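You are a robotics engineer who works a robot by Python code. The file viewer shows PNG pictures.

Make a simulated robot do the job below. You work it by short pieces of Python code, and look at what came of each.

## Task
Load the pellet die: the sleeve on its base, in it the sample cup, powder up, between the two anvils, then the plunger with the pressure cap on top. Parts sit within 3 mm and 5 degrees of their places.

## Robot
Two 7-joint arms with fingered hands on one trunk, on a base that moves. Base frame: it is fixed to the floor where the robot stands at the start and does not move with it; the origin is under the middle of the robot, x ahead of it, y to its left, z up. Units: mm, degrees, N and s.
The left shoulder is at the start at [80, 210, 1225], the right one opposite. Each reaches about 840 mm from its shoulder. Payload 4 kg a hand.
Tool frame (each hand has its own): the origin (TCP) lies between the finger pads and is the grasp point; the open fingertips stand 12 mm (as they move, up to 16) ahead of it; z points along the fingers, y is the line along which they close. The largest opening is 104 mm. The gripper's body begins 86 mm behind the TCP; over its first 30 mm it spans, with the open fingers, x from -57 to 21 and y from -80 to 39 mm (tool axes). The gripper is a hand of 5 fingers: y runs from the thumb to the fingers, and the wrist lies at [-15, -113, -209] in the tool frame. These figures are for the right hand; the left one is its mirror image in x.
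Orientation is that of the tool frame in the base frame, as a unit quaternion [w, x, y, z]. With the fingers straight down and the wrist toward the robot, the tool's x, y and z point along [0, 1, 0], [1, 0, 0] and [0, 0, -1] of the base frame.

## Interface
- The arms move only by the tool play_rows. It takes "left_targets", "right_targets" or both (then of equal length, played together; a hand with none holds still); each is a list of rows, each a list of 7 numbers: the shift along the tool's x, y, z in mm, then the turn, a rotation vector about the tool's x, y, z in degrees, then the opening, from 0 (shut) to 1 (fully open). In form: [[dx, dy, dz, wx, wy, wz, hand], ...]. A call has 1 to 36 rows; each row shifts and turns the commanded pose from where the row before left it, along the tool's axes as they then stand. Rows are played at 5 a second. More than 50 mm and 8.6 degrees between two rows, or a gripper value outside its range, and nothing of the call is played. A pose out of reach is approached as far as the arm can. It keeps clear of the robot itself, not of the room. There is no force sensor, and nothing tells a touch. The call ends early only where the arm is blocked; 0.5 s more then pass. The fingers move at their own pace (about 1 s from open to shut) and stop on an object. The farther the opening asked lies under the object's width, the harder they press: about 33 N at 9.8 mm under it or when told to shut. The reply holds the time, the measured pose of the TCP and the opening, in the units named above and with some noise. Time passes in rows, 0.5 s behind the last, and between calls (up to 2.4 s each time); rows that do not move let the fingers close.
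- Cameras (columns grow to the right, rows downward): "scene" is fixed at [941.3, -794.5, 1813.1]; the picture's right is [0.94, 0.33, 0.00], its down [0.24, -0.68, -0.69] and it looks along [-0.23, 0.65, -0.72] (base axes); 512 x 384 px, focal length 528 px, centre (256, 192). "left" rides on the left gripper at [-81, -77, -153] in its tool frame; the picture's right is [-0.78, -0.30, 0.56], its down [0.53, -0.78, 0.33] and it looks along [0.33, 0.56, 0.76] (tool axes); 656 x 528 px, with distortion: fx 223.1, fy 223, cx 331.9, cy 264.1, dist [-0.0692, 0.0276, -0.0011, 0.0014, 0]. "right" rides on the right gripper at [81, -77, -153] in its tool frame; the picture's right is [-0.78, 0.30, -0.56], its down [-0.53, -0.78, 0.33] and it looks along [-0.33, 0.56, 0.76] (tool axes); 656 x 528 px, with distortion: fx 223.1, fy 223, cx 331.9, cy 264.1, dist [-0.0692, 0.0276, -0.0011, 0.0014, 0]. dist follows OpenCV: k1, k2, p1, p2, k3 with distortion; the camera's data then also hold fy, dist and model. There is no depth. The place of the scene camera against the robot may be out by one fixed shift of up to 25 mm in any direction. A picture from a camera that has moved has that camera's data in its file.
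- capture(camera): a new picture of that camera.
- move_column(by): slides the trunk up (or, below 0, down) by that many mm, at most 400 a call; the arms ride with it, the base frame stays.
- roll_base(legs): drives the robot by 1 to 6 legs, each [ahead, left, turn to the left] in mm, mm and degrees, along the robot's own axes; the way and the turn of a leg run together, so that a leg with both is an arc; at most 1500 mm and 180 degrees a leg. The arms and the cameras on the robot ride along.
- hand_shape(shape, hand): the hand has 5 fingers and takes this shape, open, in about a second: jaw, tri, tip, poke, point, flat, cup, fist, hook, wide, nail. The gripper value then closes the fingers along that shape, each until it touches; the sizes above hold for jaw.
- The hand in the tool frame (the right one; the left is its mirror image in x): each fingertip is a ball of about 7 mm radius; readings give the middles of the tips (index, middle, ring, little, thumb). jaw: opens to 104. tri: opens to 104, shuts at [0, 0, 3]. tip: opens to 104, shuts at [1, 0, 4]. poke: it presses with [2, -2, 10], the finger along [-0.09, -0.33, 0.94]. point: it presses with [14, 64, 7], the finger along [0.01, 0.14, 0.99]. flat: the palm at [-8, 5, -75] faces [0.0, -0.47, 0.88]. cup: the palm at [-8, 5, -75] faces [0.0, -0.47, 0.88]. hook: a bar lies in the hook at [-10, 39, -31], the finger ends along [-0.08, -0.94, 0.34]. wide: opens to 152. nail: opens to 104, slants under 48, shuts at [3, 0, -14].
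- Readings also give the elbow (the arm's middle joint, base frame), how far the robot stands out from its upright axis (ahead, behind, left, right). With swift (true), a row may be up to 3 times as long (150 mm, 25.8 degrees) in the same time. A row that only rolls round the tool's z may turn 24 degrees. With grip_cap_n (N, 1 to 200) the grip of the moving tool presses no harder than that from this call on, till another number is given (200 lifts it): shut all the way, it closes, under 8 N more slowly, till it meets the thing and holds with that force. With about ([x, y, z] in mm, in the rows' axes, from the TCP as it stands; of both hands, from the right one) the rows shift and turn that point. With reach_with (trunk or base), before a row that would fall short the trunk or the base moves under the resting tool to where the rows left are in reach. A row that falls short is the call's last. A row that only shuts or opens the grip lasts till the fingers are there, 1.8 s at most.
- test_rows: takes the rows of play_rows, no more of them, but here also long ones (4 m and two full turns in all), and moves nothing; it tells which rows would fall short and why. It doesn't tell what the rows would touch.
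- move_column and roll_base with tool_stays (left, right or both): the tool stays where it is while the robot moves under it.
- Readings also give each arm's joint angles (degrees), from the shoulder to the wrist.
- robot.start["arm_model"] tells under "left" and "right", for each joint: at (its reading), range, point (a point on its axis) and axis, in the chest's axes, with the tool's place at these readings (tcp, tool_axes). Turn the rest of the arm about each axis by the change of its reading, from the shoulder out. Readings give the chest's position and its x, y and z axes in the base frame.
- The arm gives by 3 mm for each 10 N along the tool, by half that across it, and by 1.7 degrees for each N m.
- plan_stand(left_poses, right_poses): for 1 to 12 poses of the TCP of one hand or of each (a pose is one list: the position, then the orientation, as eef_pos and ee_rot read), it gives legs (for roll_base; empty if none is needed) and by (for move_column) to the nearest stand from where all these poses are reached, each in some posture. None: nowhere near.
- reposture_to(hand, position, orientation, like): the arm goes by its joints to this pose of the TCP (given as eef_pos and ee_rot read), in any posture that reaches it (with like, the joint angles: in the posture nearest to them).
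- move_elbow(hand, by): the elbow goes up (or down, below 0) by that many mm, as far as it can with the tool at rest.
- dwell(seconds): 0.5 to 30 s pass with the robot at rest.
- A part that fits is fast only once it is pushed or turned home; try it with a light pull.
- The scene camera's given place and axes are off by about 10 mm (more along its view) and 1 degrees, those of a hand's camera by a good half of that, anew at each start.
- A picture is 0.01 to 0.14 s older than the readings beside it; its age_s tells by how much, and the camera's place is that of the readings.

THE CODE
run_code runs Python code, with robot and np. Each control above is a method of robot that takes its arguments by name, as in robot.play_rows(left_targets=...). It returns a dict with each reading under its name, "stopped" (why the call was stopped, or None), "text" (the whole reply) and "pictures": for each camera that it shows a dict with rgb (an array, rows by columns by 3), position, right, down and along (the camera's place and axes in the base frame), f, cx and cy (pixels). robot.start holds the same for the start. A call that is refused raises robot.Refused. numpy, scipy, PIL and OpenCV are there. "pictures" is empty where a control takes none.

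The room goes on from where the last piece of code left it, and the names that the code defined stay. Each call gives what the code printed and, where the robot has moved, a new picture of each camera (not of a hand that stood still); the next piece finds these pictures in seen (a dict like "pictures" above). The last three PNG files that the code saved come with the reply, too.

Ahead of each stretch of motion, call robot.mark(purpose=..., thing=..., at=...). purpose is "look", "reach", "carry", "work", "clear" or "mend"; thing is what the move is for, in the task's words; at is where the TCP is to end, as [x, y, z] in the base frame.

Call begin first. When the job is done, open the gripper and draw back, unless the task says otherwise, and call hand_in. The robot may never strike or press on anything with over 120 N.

Request:
begin()

```text
The code runs in /workdir/runs/start0.
time_s: 0.0
left_eef_pos: [459.9, 73.7, 1161.7]
left_ee_rot: [-0.002, 0.707, 0.707, 0.0]
left_opening: 103.5
left_shape: jaw
left_fingertips: [[-6.0, 57.2, 2.8], [10.5, 59.3, 3.5], [27.4, 59.4, 0.5], [43.0, 58.2, -19.5], [-0.4, -58.9, 1.9]]
left_joint angles: [-54.5, 72.1, 33.6, 107.0, -58.3, -115.4, -21.7]
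left_elbow: [235.4, -25.2, 1116.8]
right_eef_pos: [494.9, -325.6, 1094.3]
right_ee_rot: [-0.002, 0.707, 0.707, 0.0]
right_opening: 103.7
right_shape: jaw
right_fingertips: [[6.0, 57.3, 2.6], [-10.9, 58.5, 4.7], [-27.9, 59.3, 0.5], [-43.7, 57.0, -18.6], [-0.9, -58.7, 1.4]]
right_joint angles: [38.7, 53.7, -19.1, 104.6, 31.7, -115.4, 2.3]
right_elbow: [251.6, -359.9, 1033.0]
trunk travel left (down, up): [-600.0, 240.0]
robot x, y, heading: [-0.2, 2.0, -0.0]
stands out: [572.0, 270.0, 298.0, 424.0]
chest position: [3.3, -0.9, 1224.2]
chest axes: [[1.0, 0.0, -0.0025], [0.0, 1.0, 0.0013], [0.0025, -0.0013, 1.0]]
at 0 s; pictures: scene, right, left
```

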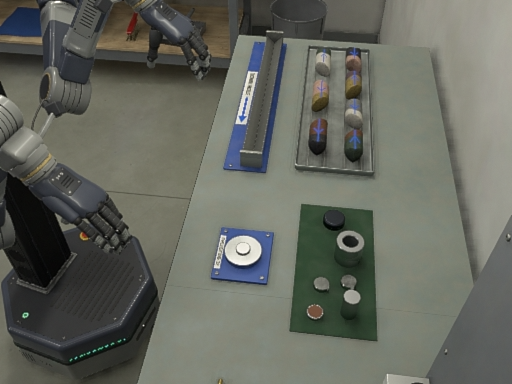

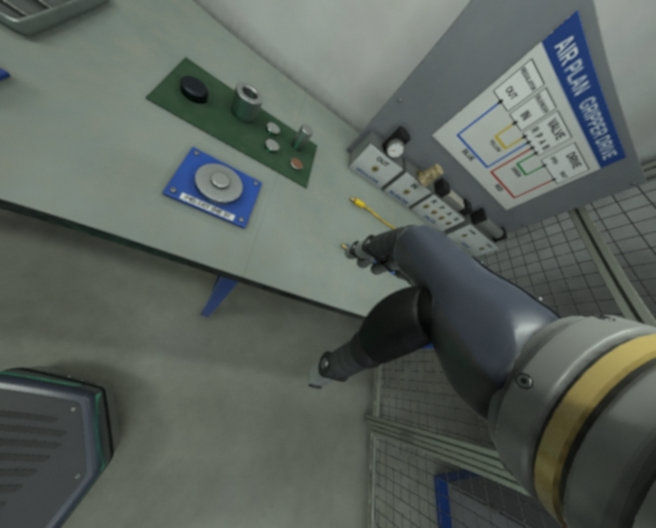

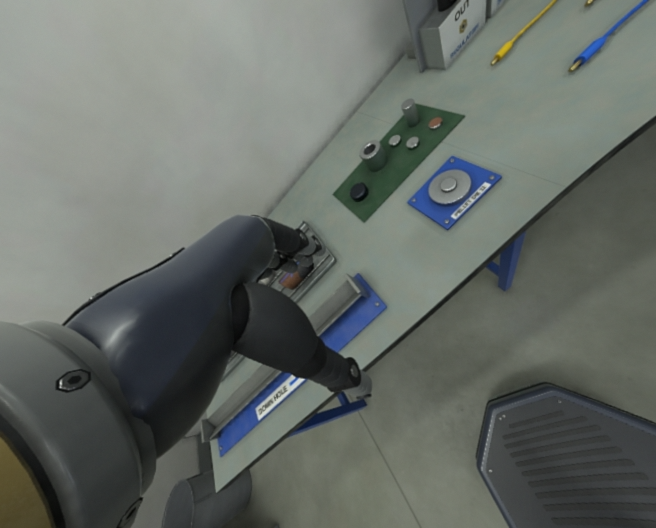

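```python
import cv2, pickle
from PIL import Image
st=robot.start
print(st.keys())
for k,v in st.items():
    if k not in('pictures','text'): print(k,v)
P=st['pictures']
for c in P:
    print(c,{k:v for k,v in P[c].items() if k!='rgb'})
def crop(p,x0,y0,x1,y1,s,name):
    im=p['rgb'][y0:y1,x0:x1]
    im=cv2.resize(im,None,fx=s,fy=s,interpolation=cv2.INTER_CUBIC)
    Image.fromarray(im).save(name)
crop(P['scene'],200,190,400,350,6,'a.png')
crop(P['right'],140,50,330,240,6,'b.png')
crop(P['left'],325,85,515,240,6,'c.png')
```

```text
dict_keys(['stopped', 'text', 'time_s', 'left_eef_pos', 'left_ee_rot', 'left_opening', 'left_shape', 'left_fingertips', 'left_joint angles', 'left_elbow', 'right_eef_pos', 'right_ee_rot', 'right_opening', 'right_shape', 'right_fingertips', 'right_joint angles', 'right_elbow', 'trunk travel left (down, up)', 'robot x, y, heading', 'stands out', 'chest position', 'chest axes', 'pictures', 'arm_model'])
stopped None
time_s 0.0
left_eef_pos [459.9, 73.7, 1161.7]
left_ee_rot [-0.002, 0.707, 0.707, 0.0]
left_opening 103.5
left_shape jaw
left_fingertips [[-6.0, 57.2, 2.8], [10.5, 59.3, 3.5], [27.4, 59.4, 0.5], [43.0, 58.2, -19.5], [-0.4, -58.9, 1.9]]
left_joint angles [-54.5, 72.1, 33.6, 107.0, -58.3, -115.4, -21.7]
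left_elbow [235.4, -25.2, 1116.8]
right_eef_pos [494.9, -325.6, 1094.3]
right_ee_rot [-0.002, 0.707, 0.707, 0.0]
right_opening 103.7
right_shape jaw
right_fingertips [[6.0, 57.3, 2.6], [-10.9, 58.5, 4.7], [-27.9, 59.3, 0.5], [-43.7, 57.0, -18.6], [-0.9, -58.7, 1.4]]
right_joint angles [38.7, 53.7, -19.1, 104.6, 31.7, -115.4, 2.3]
right_elbow [251.6, -359.9, 1033.0]
trunk travel left (down, up) [-600.0, 240.0]
robot x, y, heading [-0.2, 2.0, -0.0]
stands out [572.0, 270.0, 298.0, 424.0]
chest position [3.3, -0.9, 1224.2]
chest axes [[1.0, 0.0, -0.0025], [0.0, 1.0, 0.0013], [0.0025, -0.0013, 1.0]]
arm_model {'left': {'at': [-54.47, 72.07, 33.57, 106.98, -58.34, -115.39, -21.7], 'range': [[-107.0, 107.0], [-66.0, 124.0], [-147.0, 147.0], [2.0, 147.0], [-164.0, 164.0], [-115.0, 115.0], [-172.0, 172.0]], 'point': [[76.7, 211.7, 70.0], [76.9, 211.6, 0.0], [126.7, 141.9, -27.5], [231.1, -23.1, -107.5], [256.3, 23.2, -24.8], [339.8, 91.5, 148.3], [382.1, 91.5, 92.6]], 'axis': [[-0.0025, 0.0013, 1.0], [-0.8138, -0.5812, -0.0013], [-0.5537, 0.7747, 0.3055], [-0.5805, -0.6221, 0.5254], [-0.4093, -0.3349, -0.8487], [0.2945, -0.9289, 0.2245], [-0.6046, 0.0008, 0.7965]], 'slides': [False, False, False, False, False, False, False], 'tcp': [454.0, 76.3, -60.5], 'tool_axes': [[-0.0001, 1.0, -0.001], [1.0, 0.0001, 0.0035], [0.0035, -0.001, -1.0]]}, 'right': {'at': [38.65, 53.68, -19.07, 104.6, 31.75, -115.36, 2.29], 'range': [[-107.0, 107.0], [-66.0, 124.0], [-147.0, 147.0], [2.0, 147.0], [-164.0, 164.0], [-115.0, 115.0], [-172.0, 172.0]], 'point': [[76.7, -208.3, 70.6], [76.9, -208.4, 0.6], [133.7, -253.8, -52.5], [253.3, -357.7, -191.7], [282.0, -344.0, -99.0], [375.8, -336.5, 82.0], [418.2, -336.6, 26.3]], 'axis': [[0.0025, -0.0013, -1.0], [-0.6246, -0.781, -0.0006], [0.6307, -0.504, -0.5901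], [-0.4398, -0.8586, 0.2633], [0.4597, 0.0366, 0.8873], [0.0319, -0.9992, 0.0246], [0.605, -0.0003, -0.7962]], 'slides': [False, False, False, False, False, False, False], 'tcp': [490.1, -321.6, -126.7], 'tool_axes': [[-0.0002, 1.0, -0.0005], [1.0, 0.0002, 0.0041], [0.0041, -0.0005, -1.0]]}}
scene {'position': array([ 941.3, -794.5, 1813.1]), 'right': array([0.9424, 0.3345, 0.    ]), 'down': array([ 0.2413, -0.6796, -0.6927]), 'along': array([-0.2317,  0.6528, -0.7212]), 'f': 527.5, 'cx': 256.0, 'cy': 192.0, 'age_s': 0.07}
right {'position': array([ 420.1, -243.9, 1246.7]), 'right': array([ 0.2964, -0.7774,  0.5548]), 'down': array([-0.7767, -0.5343, -0.3337]), 'along': array([ 0.5558, -0.3319, -0.7622]), 'f': 223.1, 'cx': 331.9, 'cy': 264.1, 'fy': 223.0, 'dist': array([-0.0692,  0.0276, -0.0011,  0.0014,  0.    ]), 'model': 'radial', 'age_s': 0.034}
left {'position': array([ 382.9,   -8.1, 1315.9]), 'right': array([-0.2985, -0.7753, -0.5567]), 'down': array([-0.7761,  0.5367, -0.3313]), 'along': array([ 0.5555,  0.3331, -0.7618]), 'f': 223.1, 'cx': 331.9, 'cy': 264.1, 'fy': 223.0, 'dist': array([-0.0692,  0.0276, -0.0011,  0.0014,  0.    ]), 'model': 'radial', 'age_s': 0.023}
at 0 s; pictures: a.png, b.png, c.png
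```

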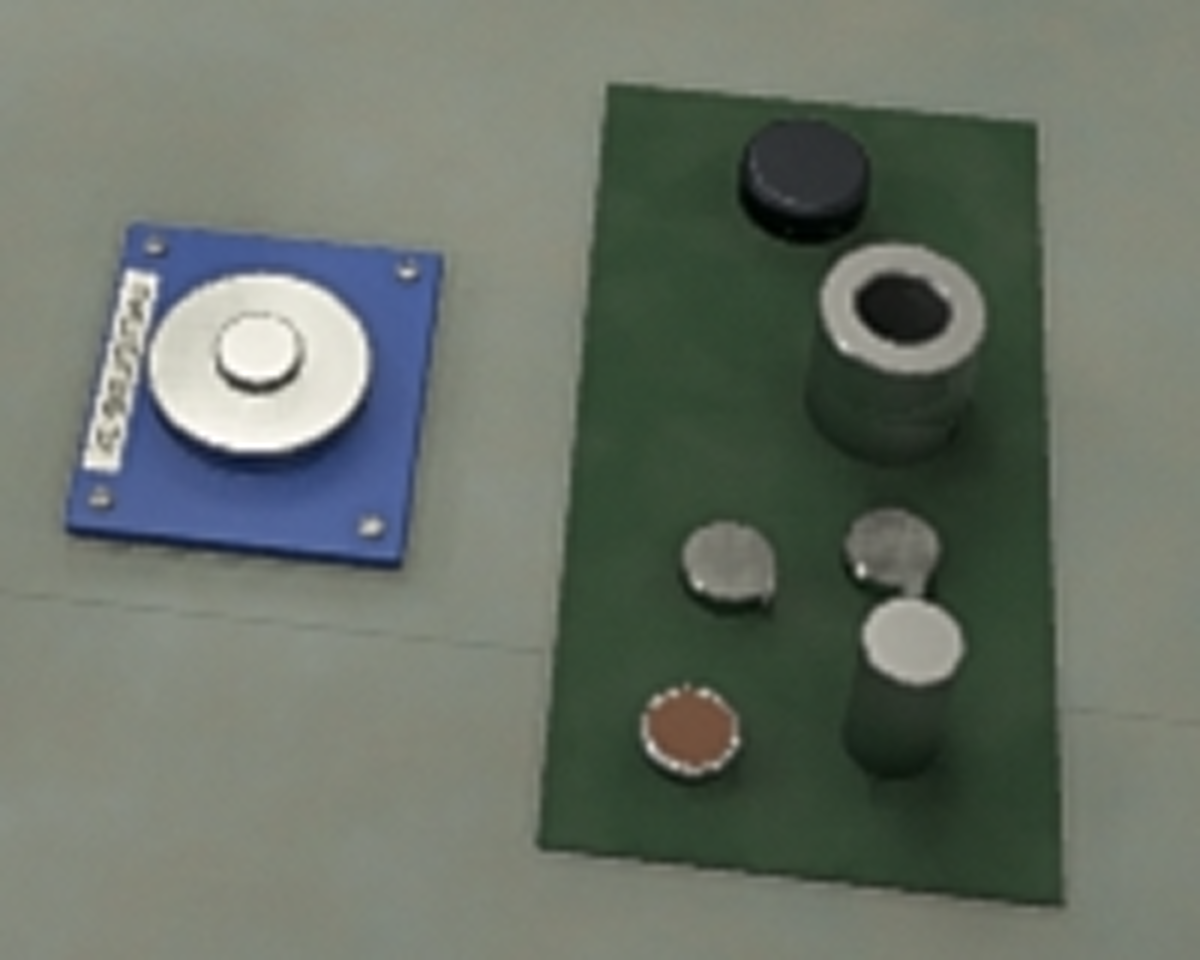

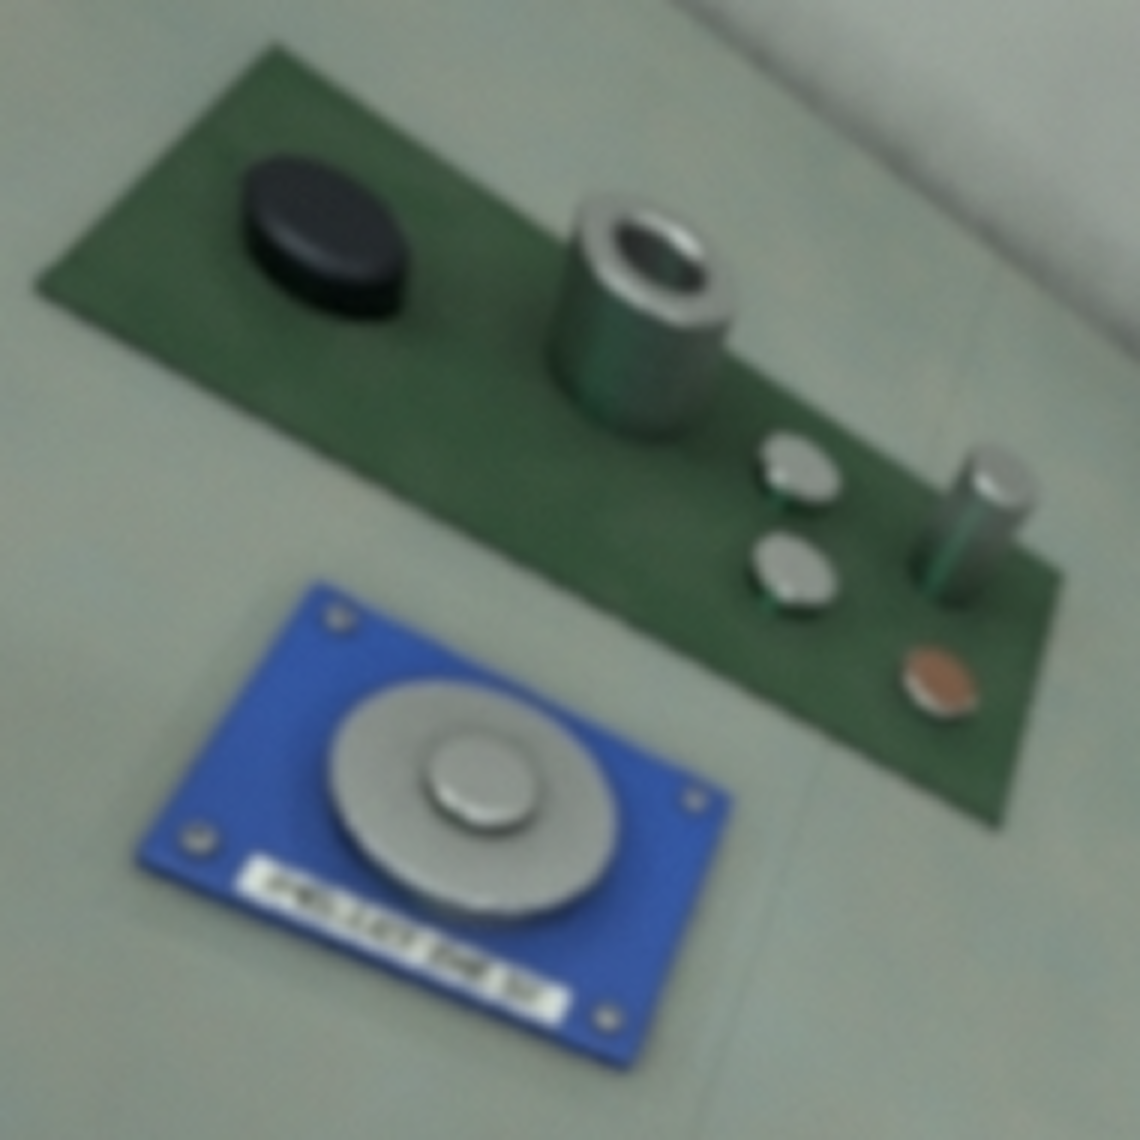

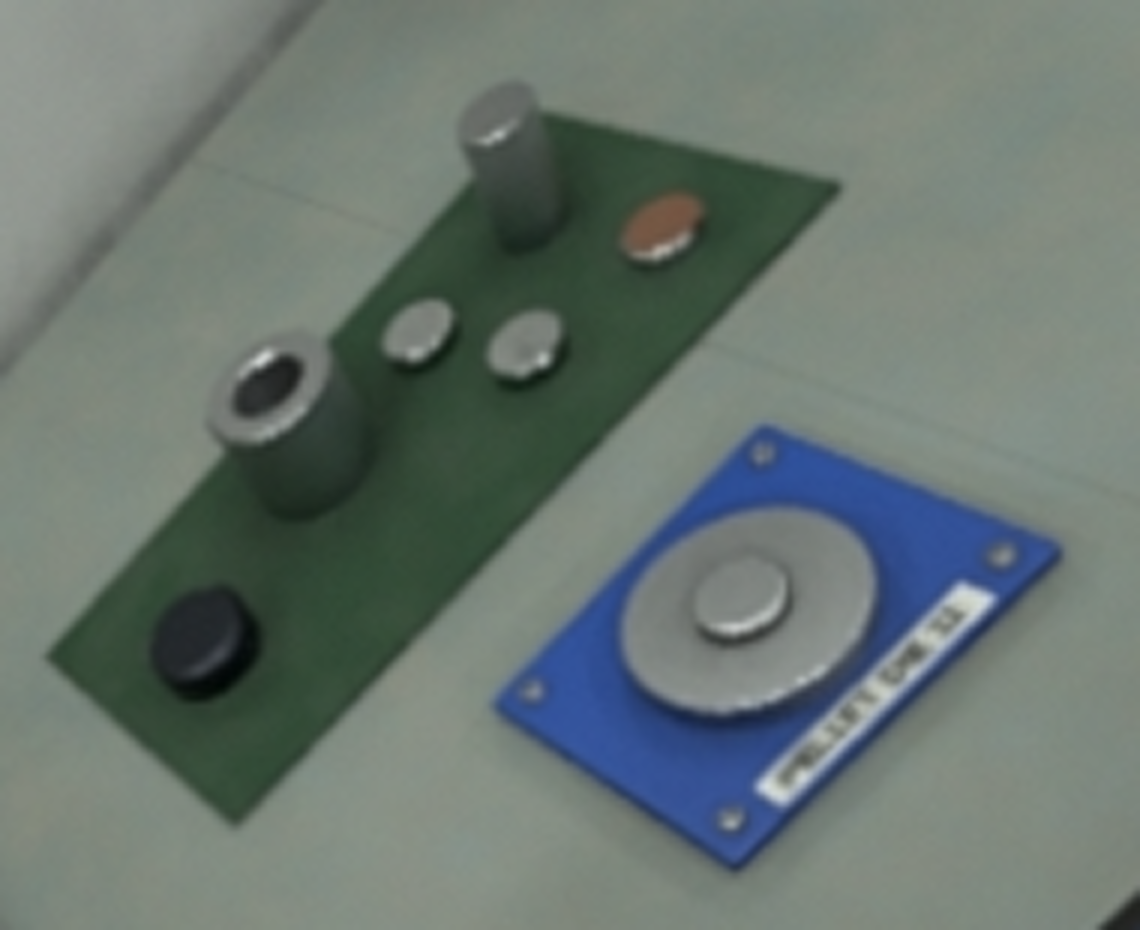

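```python
from scipy.spatial.transform import Rotation as Rot
from scipy.optimize import least_squares
def camR(p): return np.array([p['right'],p['down'],p['along']])
def Kd(p):
    K=np.array([[p['f'],0,p['cx']],[0,p.get('fy',p['f']),p['cy']],[0,0,1.]])
    return K,np.array(p.get('dist',np.zeros(5)),float)
def ray(p,uv):
    K,d=Kd(p)
    n=cv2.undistortPointsIter(np.array([[uv]],float),K,d,None,None,(3,100,1e-9))[0,0]
    v=camR(p).T@np.array([n[0],n[1],1]);return v/np.linalg.norm(v)
def proj(p,X):
    X=np.atleast_2d(np.array(X,float));c=(X-p['position'])@camR(p).T
    K,d=Kd(p)
    return cv2.projectPoints(c,np.zeros(3),np.zeros(3),K,d)[0][:,0]
def onz(p,uv,z):
    r=ray(p,uv);return p['position']+r*(z-p['position'][2])/r[2]
def tri(obs):
    A=np.zeros((3,3));b=np.zeros(3)
    for p,uv in obs:
        r=ray(p,uv);M=np.eye(3)-np.outer(r,r);A+=M;b+=M@p['position']
    X=np.linalg.solve(A,b)
    return X,[np.round(proj(p,X)[0]-uv,1) for p,uv in obs]
def uc(pt,x0,y0,s): return np.array([x0+(pt[0]+.5)/s-.5,y0+(pt[1]+.5)/s-.5])
S=dict(m_pp=(1037,124),m_pm=(608,85),m_mm=(538,847),m_mp=(1063,905),s_pp=(407,269),s_pm=(154,243),s_mm=(100,496),s_mp=(371,525),boss=(259,349),cap=(806,168),slv=(903,307),A=(728,560),B=(891,546),cup=(690,729),plg=(912,640))
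Rr=dict(m_pp=(275,42),m_pm=(36,288),m_mm=(1000,830),m_mp=(1064,573),s_pp=(340,617),s_pm=(198,838),s_mm=(607,1017),s_mp=(694,798),boss=(483,778),cap=(326,218),slv=(655,258),A=(795,570),B=(799,468),cup=(940,680),plg=(1000,478))
L=dict(m_pp=(46,657),m_pm=(236,828),m_mm=(842,185),s_pp=(531,690),s_pm=(731,818),s_mm=(1001,554),s_mp=(763,453),boss=(742,594),cap=(197,633),slv=(270,387),A=(526,344),B=(420,330),cup=(662,224),plg=(499,114))
O0={'scene':{k:uc(v,200,190,6) for k,v in S.items()},'right':{k:uc(v,140,50,6) for k,v in Rr.items()},'left':{k:uc(v,325,85,6) for k,v in L.items()}}
for k in S:
    X,e=tri([(P[c],O0[c][k]) for c in O0 if k in O0[c]])
    print(k,X.round(1),e)
    if k in L: print('     hands',tri([(P[c],O0[c][k]) for c in ('left','right')])[0].round(1))
```

```text
m_pp [924.9  95.  870.2] [array([1.3, 0.4]), array([-4.6, -2.9]), array([ 1.8, -1.5])]
     hands [958.4 108.3 845.1]
m_pm [758.4  54.5 872.1] [array([1.3, 1. ]), array([-6.8, -3.1]), array([ 1.9, -1.9])]
     hands [781.9  65.  846.5]
m_mm [ 833.3 -273.3  873.6] [array([ 3.5, -1.9]), array([-0.4, -0.2]), array([ 4.1, -0.3])]
     hands [ 852.2 -275.6  859.6]
m_mp [ 995.5 -239.1  872.5] [array([ 0.7, -1.1]), array([0.3, 1. ])]
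s_pp [715.9 -69.4 883.5] [array([1.9, 0.3]), array([-4.2, -1.7]), array([ 3.1, -1.5])]
     hands [735.7 -65.4 861. ]
s_pm [622.8 -91.9 886.4] [array([2.1, 0.4]), array([-5.1, -0.8]), array([ 3.3, -1.9])]
     hands [636.9 -89.1 865. ]
s_mm [ 648.2 -202.7  886.1] [array([ 3. , -0.7]), array([-2. ,  0.3]), array([ 4.3, -1.3])]
     hands [ 660.9 -203.3  870.6]
s_mp [ 741.3 -180.7  883.7] [array([ 2.5, -0.8]), array([-1.7, -0.4]), array([ 3.6, -1. ])]
     hands [ 758.  -180.9  867.5]
boss [ 682.1 -136.6  903. ] [array([ 2.1, -0.2]), array([-2.9, -0.7]), array([ 3.3, -1.4])]
     hands [ 696.6 -135.6  886.6]
cap [845.8  23.8 890.4] [array([1.4, 0.3]), array([-4. , -2.6]), array([ 2.2, -1.2])]
     hands [872.   32.2 868.8]
slv [897.6 -60.  926.8] [array([ 1.5, -0. ]), array([-2.3, -2.2]), array([ 2.5, -0.8])]
     hands [923.4 -56.2 909.7]
A [ 863.4 -154.   885.3] [array([ 2.3, -0.9]), array([-1.7, -1. ]), array([ 3.2, -0.8])]
     hands [ 888.5 -153.5  866.5]
B [ 915.2 -128.9  884.4] [array([ 2. , -0.8]), array([-1.5, -1.2]), array([ 2.8, -0.6])]
     hands [ 941.  -127.4  866.8]
cup [ 869.  -220.8  883.9] [array([ 2.9, -1.6]), array([-0.8, -0.6]), array([ 3.7, -0.4])]
     hands [ 891.7 -222.2  868. ]
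plg [ 931.2 -195.   930.7] [array([ 2.2, -1.2]), array([-0.7, -1.4]), array([ 3.2, -0.1])]
     hands [ 956.1 -196.1  916.5]
at 0 s; pictures: none, as the robot has not moved
```

```python
def avgcap(cam,n=8):
    ims=[];ps=[];rs=[]
    for i in range(n):
        r=robot.capture(camera=cam);p=r['pictures'][cam];ims.append(p['rgb'].astype(float));ps.append(p);rs.append(r)
    q=dict(ps[-1]);q['f32']=np.mean(ims,0);q['rgb']=np.clip(q['f32']+.5,0,255).astype(np.uint8)
    q['position']=np.mean([p['position'] for p in ps],0)
    M=np.mean([camR(p) for p in ps],0);U,_,V=np.linalg.svd(M);M=U@V
    q['right'],q['down'],q['along']=M
    q['pos_sd']=np.std([p['position'] for p in ps],0)
    q['reads']=[{k:v for k,v in r.items() if k!='pictures'} for r in rs]
    return q
V0={c:avgcap(c) for c in ('scene','right','left')}
for c in V0: print(c,V0[c]['position'],V0[c]['pos_sd'])
print(V0['right']['reads'][-1])
crop(V0['scene'],280,195,390,345,8,'a.png')
crop(V0['right'],280,200,460,410,5,'b.png')
crop(V0['left'],230,200,400,420,5,'c.png')
```

```text
scene [ 941.3 -794.5 1813.1] [1.13686838e-13 0.00000000e+00 2.27373675e-13]
right [ 420.1 -243.9 1246.7] [5.68434189e-14 2.84217094e-14 0.00000000e+00]
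left [ 382.9   -8.1 1315.9] [5.68434189e-14 0.00000000e+00 2.27373675e-13]
{'stopped': None, 'text': 'taken', 'taken': ''}
at 0 s; pictures: a.png, b.png, c.png
```

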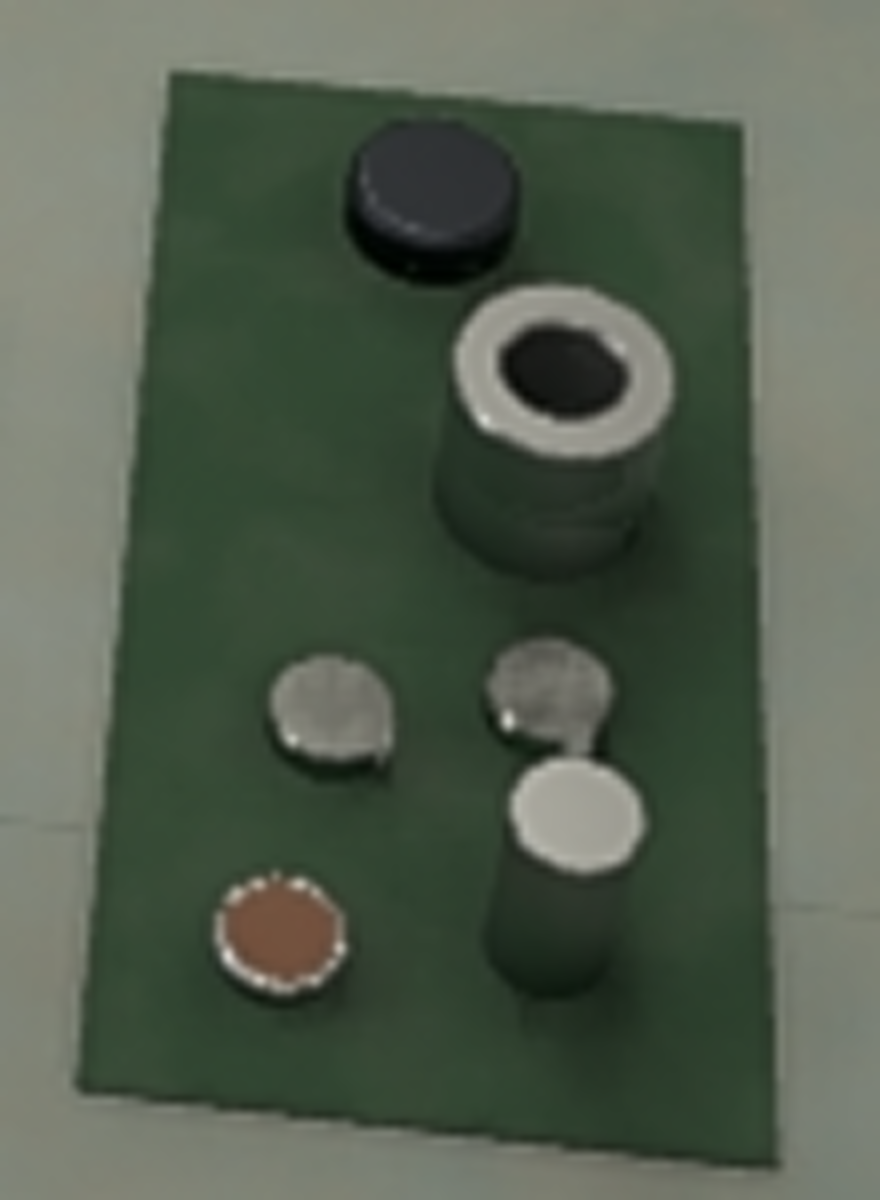

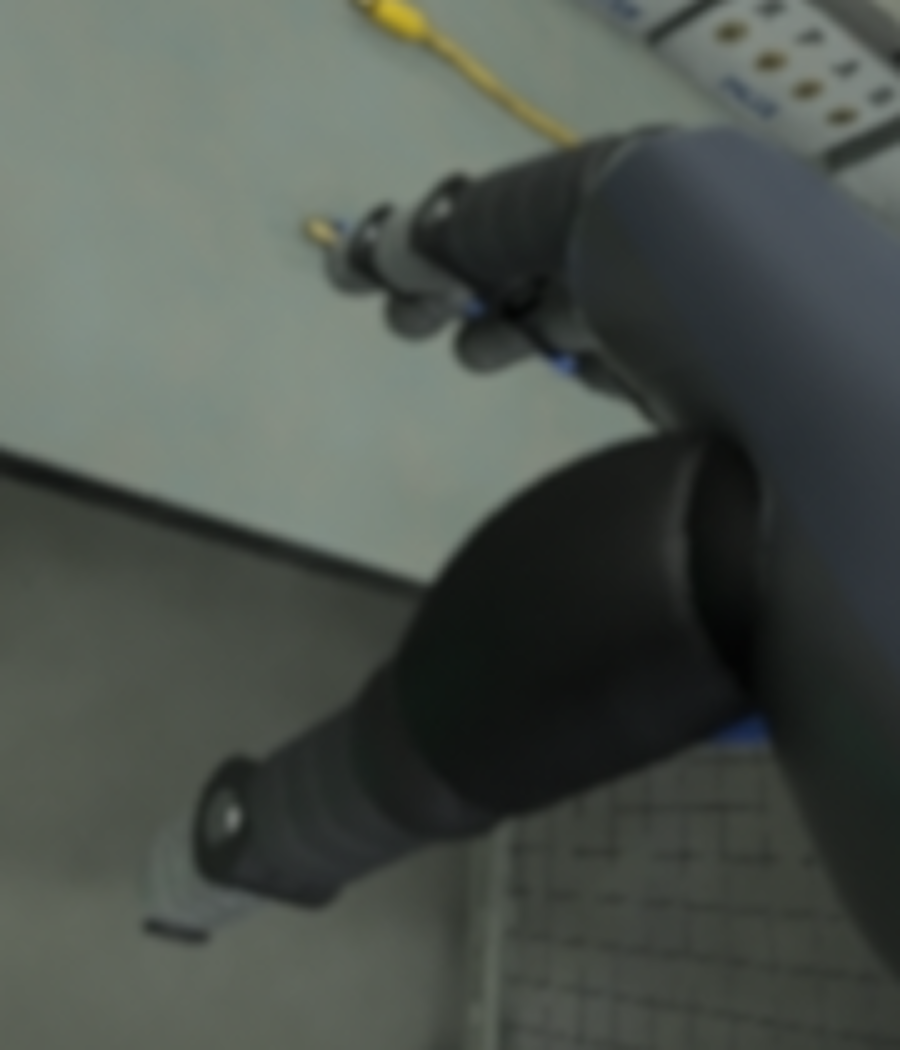

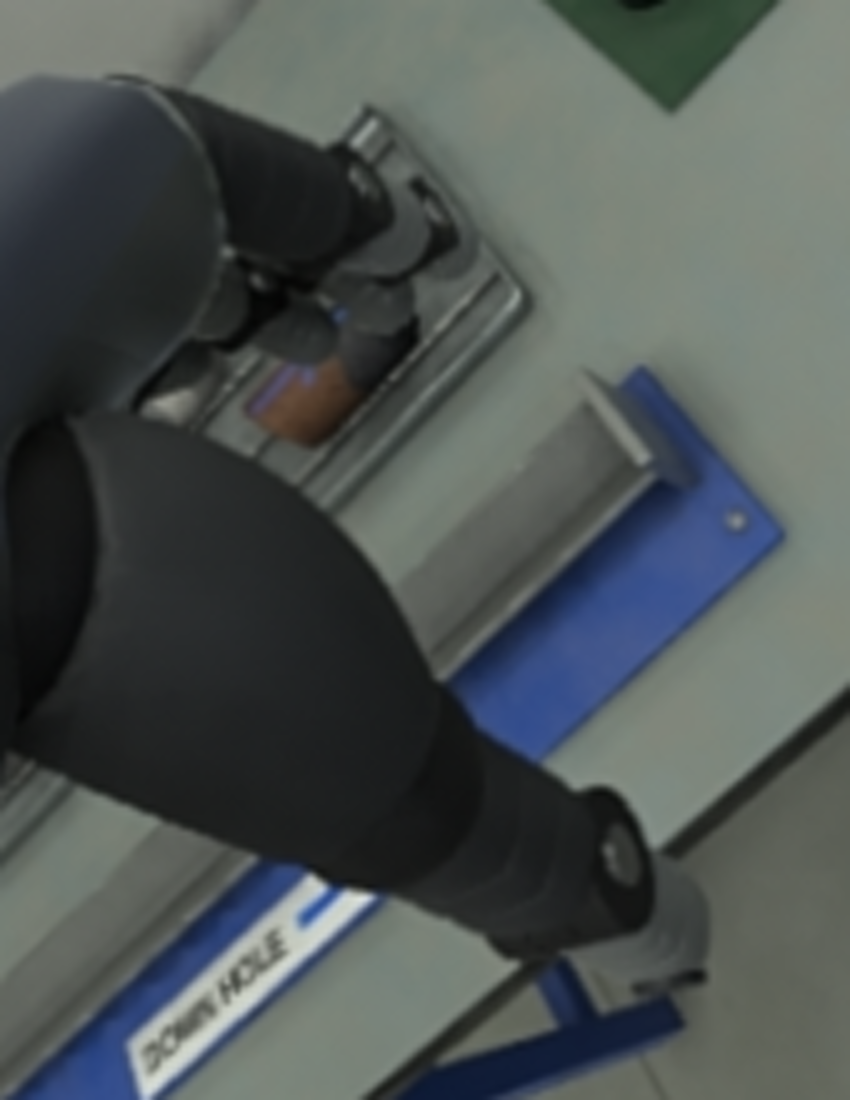

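```python
def q2R(q): return Rot.from_quat([q[1],q[2],q[3],q[0]]).as_matrix()
def R2q(R):
    q=Rot.from_matrix(R).as_quat();return [float(q[3]),float(q[0]),float(q[1]),float(q[2])]
def corr(p,d):
    # d: 3 shift (camera axes, mm), 3 rotvec (camera axes, deg)
    q=dict(p);M=camR(p).T
    q['position']=p['position']+M@d[:3]
    M2=M@Rot.from_rotvec(np.radians(d[3:6])).as_matrix()
    q['right'],q['down'],q['along']=M2.T
    return q
views=[dict(cam=c,p=P[c],obs=O0[c],sig=0.4) for c in O0]
def BA(views,X0,verbose=True,extra=None):
    names=list(X0);cams=['scene','right','left']
    hv=[i for i,v in enumerate(views) if v['cam']!='scene']
    x0=np.concatenate([np.zeros(18),np.zeros(6*len(hv))]+[X0[k] for k in names])
    def un(x):
        D={c:x[6*i:6*i+6] for i,c in enumerate(cams)}
        E={i:x[18+6*j:24+6*j] for j,i in enumerate(hv)}
        o=18+6*len(hv)
        X={k:x[o+3*i:o+3+3*i] for i,k in enumerate(names)}
        return D,E,X
    def f(x):
        D,E,X=un(x);r=[]
        r+=list(D['scene']/np.array([14,14,17,.7,.7,.7]))
        for c in('right','left'): r+=list(D[c]/np.array([3.5,3.5,5,.5,.5,.5]))
        for i,v in enumerate(views):
            q=corr(v['p'],D[v['cam']])
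            if i in E:
                q=corr(q,E[i]);r+=list(E[i]/np.array([.4,.4,.4,.1,.1,.1])/v.get('loose',1))
            ks=[k for k in v['obs'] if k in X]
            r+=list(((proj(q,[X[k] for k in ks])-np.array([v['obs'][k] for k in ks]))/v['sig']).ravel())
        for grp in(['m_pp','m_pm','m_mm','m_mp'],['s_pp','s_pm','s_mm','s_mp'],['A','B']):
            z=np.array([X[k][2] for k in grp]);r+=list((z-z.mean())/.1)
        r+=list((X['boss'][:2]-np.mean([X[k][:2] for k in['s_pp','s_pm','s_mm','s_mp']],0))/[5,5])
        if extra: r+=list(extra(D,X))
        return np.array(r)
    s=least_squares(f,x0,loss='soft_l1',f_scale=2)
    D,E,X=un(s.x)
    cov=np.linalg.pinv(s.jac.T@s.jac);sd=un(np.sqrt(np.diag(cov)))
    if verbose:
        print('cost',s.cost)
        for c in D: print(c,D[c].round(2),sd[0][c].round(2))
        for k in X: print(k,X[k].round(1),sd[2][k].round(1))
    return D,E,X
X0={k:tri([(P[c],O0[c][k]) for c in O0 if k in O0[c]])[0] for k in S}
D,E,X=BA(views,X0)
ps=corr(P['scene'],D['scene'])
zt=X['m_pp'][2]
for nm,uv in dict(e1=(137,383),e2=(238,35),e3=(190,200),e4=(432,48)).items(): print(nm,onz(ps,uv,zt-2).round())
```

```text
cost 9.99555333282148
scene [12.11  8.28  5.04 -0.14  0.17 -0.83] [ 9.3   8.12 13.84  0.3   0.42  0.35]
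right [ 0.56  1.37 -7.04 -0.25 -0.42 -0.28] [2.97 2.97 4.62 0.31 0.29 0.31]
left [ 0.19 -0.74  4.94 -0.12 -0.12  0.91] [3.13 3.03 4.14 0.35 0.3  0.34]
m_pp [938.3 104.8 855.3] [9.3 6.1 8.4]
m_pm [769.7  64.4 855.3] [6.9 5.2 8.4]
m_mm [ 846.9 -272.2  855.3] [7.7 4.4 8.4]
m_mp [1014.5 -232.5  855.3] [10.   4.9  8.4]
s_pp [727.4 -62.  864. ] [6.3 3.9 8.1]
s_pm [632.2 -84.3 864. ] [5.1 3.5 8.1]
s_mm [ 658.6 -199.4  864. ] [5.4 3.4 8.1]
s_mp [ 753.7 -176.9  864. ] [6.5 3.7 8.1]
boss [ 693.2 -131.2  883.2] [5.8 3.4 7.9]
cap [858.5  32.6 874.8] [8.  5.  8.2]
slv [911.1 -54.1 912.8] [8.6 4.5 7.7]
A [ 877.3 -149.8  868.5] [8.1 4.1 8.2]
B [ 929.5 -124.2  868.5] [8.8 4.4 8.2]
cup [ 883.  -218.5  866.8] [8.2 4.3 8.3]
plg [ 945.4 -192.5  916.7] [8.9 4.4 7.7]
e1 [ 615. -471.  853.]
e2 [336. 753. 853.]
e3 [511. -18. 853.]
e4 [981. 912. 853.]
at 0 s; pictures: none, as the robot has not moved
```

```python
def Ryaw(psi):
    c,s=np.cos(np.radians(psi)),np.sin(np.radians(psi))
    return np.array([[-s,c,0],[c,s,0],[0,0,-1.]]).T
def pose(p,psi): return [float(a) for a in p]+R2q(Ryaw(psi))
poses=[pose([911,-54,900],20),pose([911,-54,980],20),pose([693,-131,915],20),pose([693,-131,1030],20),pose([930,-124,866],35),pose([877,-150,866],20),pose([883,-218,866],-25),pose([945,-192,905],0),pose([945,-192,990],0),pose([858,33,868],20)]
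r=robot.plan_stand(right_poses=poses);print(r['text'])
am=st['arm_model']['right'];pt=np.array(am['point'])
print(np.linalg.norm(pt[3]-pt[1]),np.linalg.norm(pt[5]-pt[3]))
Image.fromarray(cv2.resize(V0['scene']['rgb'],None,fx=2.5,fy=2.5,interpolation=cv2.INTER_CUBIC)).save('a.png')
for nm,uv in dict(b1=(549,383),b2=(590,405),b3=(617,455),b4=(488,400)).items(): print(nm,onz(corr(P['left'],D['left']),uv,250).round())
print('leg',tri([(corr(P['left'],D['left']),(505,288)),(corr(P['right'],D['right']),(206,315))]))
```

```text
legs: [[300.0, 0.0, 0.0]]
by: 0.0
300.6438757067903 300.6116764199288
b1 [ 252. -102.  250.]
b2 [ 179. -148.  250.]
b3 [  79. -111.  250.]
b4 [261.  91. 250.]
leg (array([ 633.22514195, -247.64673258,  -78.84670684]), [array([-0.1, -0.2]), array([-0.1,  0.2])])
at 0 s; pictures: scene, a.png
```

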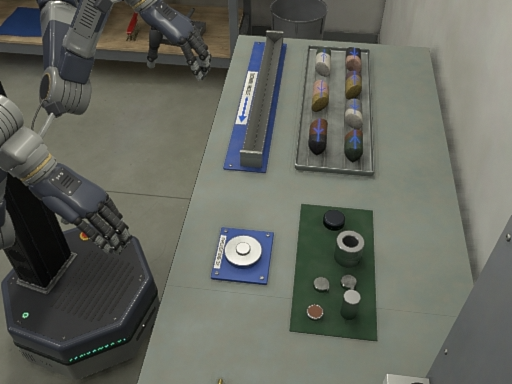

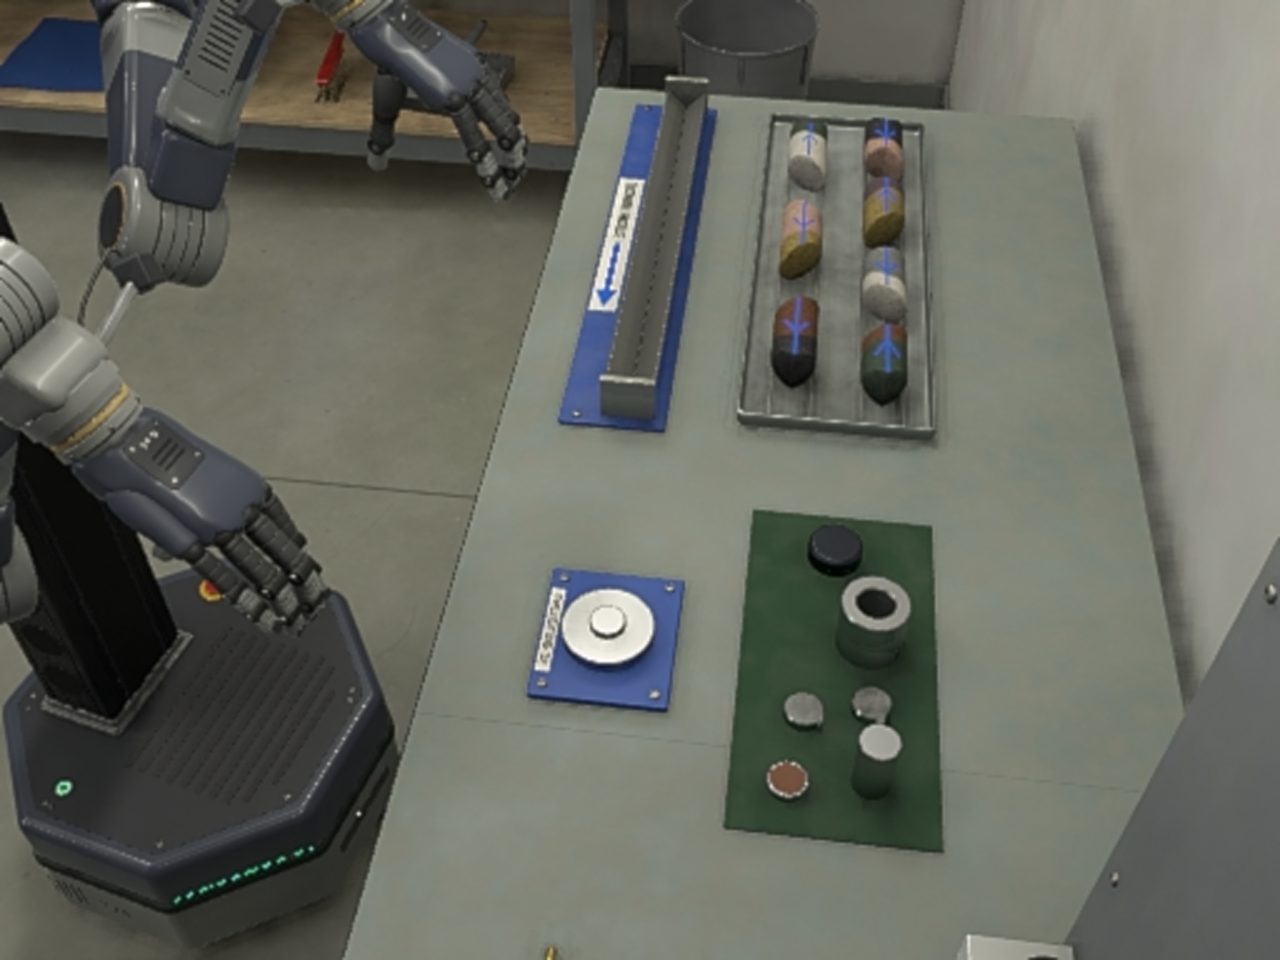

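```python
def fk(side,q):
    am=st['arm_model'][side];T=np.eye(4);pts=[]
    for i in range(7):
        p=np.array(am['point'][i]);a=np.array(am['axis'][i]);a=a/np.linalg.norm(a)
        pts.append(T[:3,:3]@p+T[:3,3])
        R=Rot.from_rotvec(a*np.radians(q[i]-am['at'][i])).as_matrix();M=np.eye(4);M[:3,:3]=R;M[:3,3]=p-R@p;T=T@M
    return T[:3,:3]@np.array(am['tcp'])+T[:3,3],T[:3,:3]@np.array(am['tool_axes']).T,pts
def ik(side,p,R,q0):
    rg=np.array(st['arm_model'][side]['range']);mid=rg.mean(1);h=(rg[:,1]-rg[:,0])/2
    def f(q):
        a,B,_=fk(side,q)
        return np.r_[a-p,300*Rot.from_matrix(B@R.T).as_rotvec(),2*((q-mid)/h)**3]
    s=least_squares(f,np.clip(q0,rg[:,0]+1,rg[:,1]-1),bounds=(rg[:,0],rg[:,1]))
    return s.x,np.linalg.norm(s.fun[:6]),fk(side,s.x)[2][3]
tests=[([911,-54,900],20),([693,-131,915],20),([693,-131,1020],20),([930,-124,866],35),([883,-218,866],-25),([945,-192,905],0),([858,33,868],20)]
for bx,by,hd,up in [(250,0,0,0),(240,10,6,0),(240,10,6,50),(300,0,0,0)]:
    print(bx,by,hd,up);Rb=Rot.from_euler('z',hd,degrees=True).as_matrix();c=np.array([bx,by,1224+up])
    for p,psi in tests:
        q,e,el=ik('right',Rb.T@(np.array(p)-c),Rb.T@Ryaw(psi),np.array(st['right_joint angles']))
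        print('  ',p,psi,q.round(),round(e,1),(Rb@el+c).round())
```

```text
250 0 0 0
   [911, -54, 900] 20 [ 14.  60. -60.  58.  40. -60.  16.] 0.0 [ 571. -285. 1067.]
   [693, -131, 915] 20 [ 59.  57. -95. 116.  36. -70.  38.] 0.0 [ 439. -436. 1064.]
   [693, -131, 1020] 20 [ 54.  81. -84. 120.  59. -74.  46.] 0.0 [ 484. -460. 1176.]
   [930, -124, 866] 35 [ 17.  59. -52.  45.  56. -55. -23.] 0.0 [ 561. -298. 1059.]
   [883, -218, 866] -25 [-35.  51.  63.  69. -47. -59.   4.] 0.0 [ 503.  -61. 1030.]
   [945, -192, 905] 0 [ 23.  62. -59.  54.  35. -61.  24.] 0.0 [ 559. -327. 1074.]
   [858, 33, 868] 20 [  5.  54. -61.  63.  27. -62.  30.] 0.0 [ 561. -245. 1040.]
240 10 6 0
   [911, -54, 900] 20 [ 24.  59. -63.  63.  41. -61.  16.] 0.0 [ 573. -286. 1064.]
   [693, -131, 915] 20 [ 52.  14. -52. 118.  17. -90.  -5.] 0.0 [ 369. -243.  930.]
   [693, -131, 1020] 20 [ 65.  80. -83. 123.  60. -73.  43.] 0.0 [ 472. -453. 1170.]
   [930, -124, 866] 35 [ 28.  58. -55.  49.  57. -56. -23.] 0.0 [ 561. -297. 1055.]
   [883, -218, 866] -25 [-29.  50.  66.  72. -45. -60.  -0.] 0.0 [ 512.  -44. 1027.]
   [945, -192, 905] 0 [ 34.  61. -60.  58.  36. -61.  23.] 0.0 [ 558. -324. 1070.]
   [858, 33, 868] 20 [ 16.  52. -63.  68.  28. -63.  30.] 0.0 [ 563. -246. 1034.]
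240 10 6 50
   [911, -54, 900] 20 [ 21.  52. -56.  58.  34. -56.  11.] 0.0 [ 555. -265. 1081.]
   [693, -131, 915] 20 [ 29.   3. -25. 114.  12. -81. -16.] 0.0 [ 331. -195.  974.]
   [693, -131, 1020] 20 [ 67.  72. -92. 122.  50. -69.  42.] 0.0 [ 458. -449. 1183.]
   [930, -124, 866] 35 [ 24.  53. -47.  42.  54. -52. -30.] 0.0 [ 554. -274. 1083.]
   [883, -218, 866] -25 [-26.  42.  58.  67. -39. -56.   7.] 0.0 [ 496.  -73. 1046.]
   [945, -192, 905] 0 [ 30.  54. -53.  53.  29. -57.  19.] 0.0 [ 547. -299. 1088.]
   [858, 33, 868] 20 [ 10.  43. -52.  62.  19. -58.  24.] 0.0 [ 535. -221. 1049.]
300 0 0 0
   [911, -54, 900] 20 [ 22.  57. -69.  73.  38. -63.  25.] 0.0 [ 602. -318. 1058.]
   [693, -131, 915] 20 [ 31.   3. -38. 126.   9. -91.  -9.] 0.0 [ 370. -218.  924.]
   [693, -131, 1020] 20 [ 58.  83. -85. 130.  58. -75.  53.] 0.0 [ 517. -472. 1186.]
   [930, -124, 866] 35 [ 28.  54. -62.  63.  54. -58. -13.] 0.0 [ 578. -335. 1041.]
   [883, -218, 866] -25 [-44.  45.  68.  82. -42. -63.   0.] 0.0 [ 513.  -49. 1009.]
   [945, -192, 905] 0 [ 33.  59. -68.  70.  35. -65.  32.] 0.0 [ 579. -363. 1064.]
   [858, 33, 868] 20 [ 11.  50. -68.  76.  24. -67.  37.] 0.0 [ 595. -268. 1026.]
at 0 s; pictures: none, as the robot has not moved
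```

```python
robot.mark(purpose='reach',thing='sleeve',at=[911,-54,900])
r=robot.roll_base(legs=[[255,20,0]]);print(r['text'])
r=robot.hand_shape(shape='tri',hand='right');print(r['text'])
last=r
```

```text
time_s: 2.5
left_eef_pos: [711.5, 92.7, 1162.5]
left_ee_rot: [-0.002, 0.707, 0.708, -0.001]
left_opening: 103.5
left_shape: jaw
left_fingertips: [[-6.0, 57.2, 2.8], [10.5, 59.3, 3.5], [27.4, 59.4, 0.5], [43.0, 58.2, -19.5], [-0.4, -58.9, 1.9]]
left_joint angles: [-54.4, 72.1, 33.6, 106.8, -58.3, -115.4, -21.7]
left_elbow: [485.5, -6.2, 1117.3]
right_eef_pos: [748.8, -305.1, 1094.7]
right_ee_rot: [-0.003, 0.707, 0.707, 0.0]
right_opening: 103.7
right_shape: jaw
right_fingertips: [[6.0, 57.3, 2.6], [-10.9, 58.5, 4.7], [-27.9, 59.3, 0.5], [-43.7, 57.0, -18.6], [-0.9, -58.7, 1.4]]
right_joint angles: [38.6, 53.7, -19.1, 104.4, 31.8, -115.4, 2.3]
right_elbow: [503.4, -339.2, 1031.7]
trunk travel left (down, up): [-600.0, 240.0]
robot x, y, heading: [252.0, 19.9, 0.1]
stands out: [573.0, 270.0, 299.0, 424.0]
chest position: [255.8, 18.5, 1224.3]
chest axes: [[1.0, -0.0002, -0.0035], [0.0002, 1.0, 0.0012], [0.0035, -0.0012, 1.0]]
time_s: 3.4
left_eef_pos: [712.1, 93.7, 1161.2]
left_ee_rot: [-0.001, 0.708, 0.707, 0.0]
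left_opening: 103.5
left_shape: jaw
left_fingertips: [[-6.0, 57.2, 2.8], [10.5, 59.3, 3.5], [27.4, 59.4, 0.5], [43.0, 58.2, -19.5], [-0.4, -58.9, 1.9]]
left_joint angles: [-54.4, 72.1, 33.5, 106.9, -58.4, -115.4, -21.7]
left_elbow: [485.2, -6.2, 1116.5]
right_eef_pos: [746.4, -304.2, 1095.0]
right_ee_rot: [-0.002, 0.707, 0.707, 0.001]
right_opening: 102.1
right_shape: tri
right_fingertips: [[8.8, 58.3, 2.6], [-8.4, 59.3, 4.5], [-25.0, -7.2, -51.8], [-36.7, -9.2, -57.0], [-0.9, -58.7, 1.4]]
right_joint angles: [38.6, 53.7, -19.0, 104.5, 31.8, -115.4, 2.3]
right_elbow: [503.4, -339.2, 1031.7]
trunk travel left (down, up): [-600.0, 240.0]
robot x, y, heading: [252.0, 20.0, 0.1]
stands out: [572.0, 270.0, 298.0, 424.0]
chest position: [253.5, 17.5, 1225.5]
chest axes: [[1.0, -0.0002, -0.0024], [0.0002, 1.0, 0.0013], [0.0024, -0.0013, 1.0]]
at 3 s; pictures: scene, right, left
```

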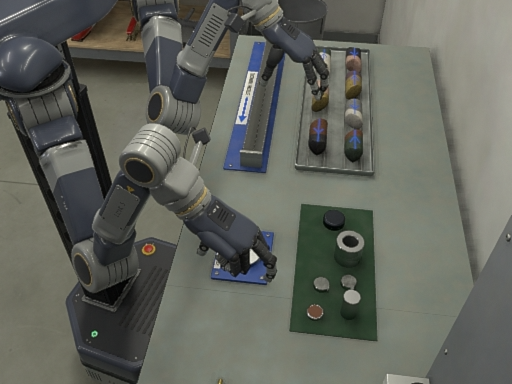

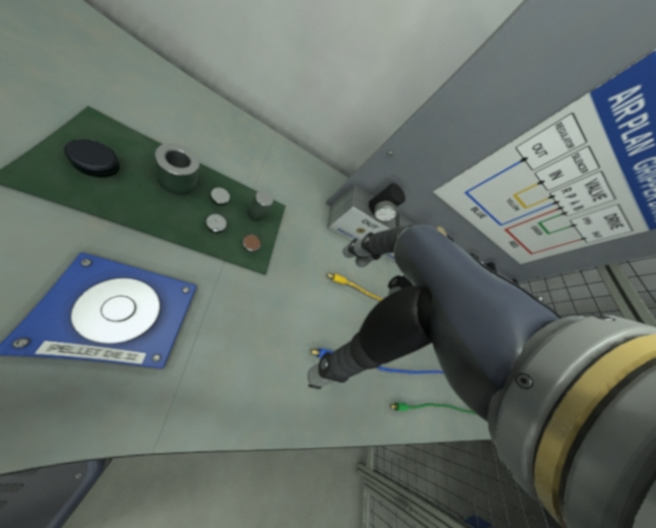

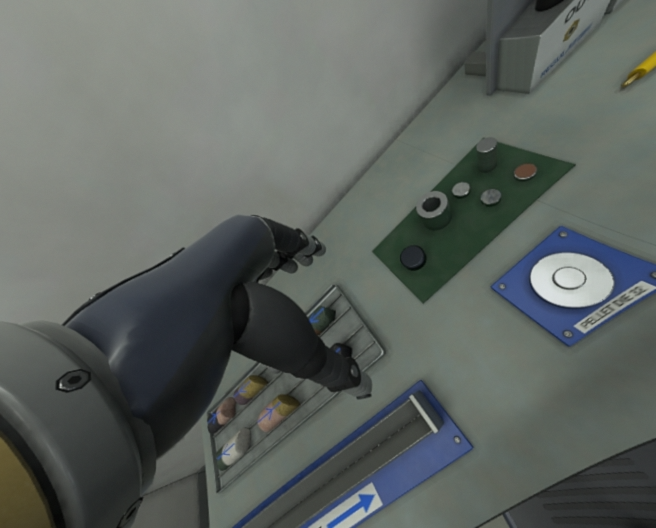

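```python
V1={c:avgcap(c) for c in ('right','left')}
def mount(p,r,side):
    R=q2R(r[side+'_ee_rot']);return R.T@(p['position']-np.array(r[side+'_eef_pos'])),(R.T@camR(p).T).T
for c in('right','left'):
    print(c,mount(P[c],st,c),mount(V1[c],last,c),V1[c]['position'],seen[c]['position'],sep='\n')
crop(V1['right'],0,95,300,380,4,'a.png')
crop(V1['left'],365,125,656,355,4,'b.png')
```

```text
right
(array([  82.13048949,  -75.23048949, -151.95606651]), array([[-0.77582626,  0.29482626, -0.55783317],
       [-0.53524495, -0.77575505,  0.33438304],
       [-0.33405259,  0.55795259,  0.75968274]]))
(array([  81.14572158,  -75.71524053, -151.95010438]), array([[-0.77435053,  0.29741206, -0.55850454],
       [-0.5357824 , -0.7777578 ,  0.32867922],
       [-0.3366281 ,  0.55374983,  0.76160531]]))
[ 670.9 -223.7 1247.4]
[ 670.9 -223.7 1247.4]
left
(array([ -81.3637732 ,  -77.4362268 , -154.21234448]), array([[-0.77687291, -0.29692709,  0.55534675],
       [ 0.53575755, -0.77515755,  0.33501105],
       [ 0.33094588,  0.55765412,  0.76116477]]))
(array([ -81.88925477,  -76.60312252, -154.90762271]), array([[-0.7756038 , -0.2975145 ,  0.55670807],
       [ 0.53591472, -0.77637081,  0.33172848],
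       [ 0.33351786,  0.55563792,  0.76159854]]))
[ 635.6   11.7 1316.1]
[ 635.6   11.7 1316.1]
at 3 s; pictures: a.png, b.png
```

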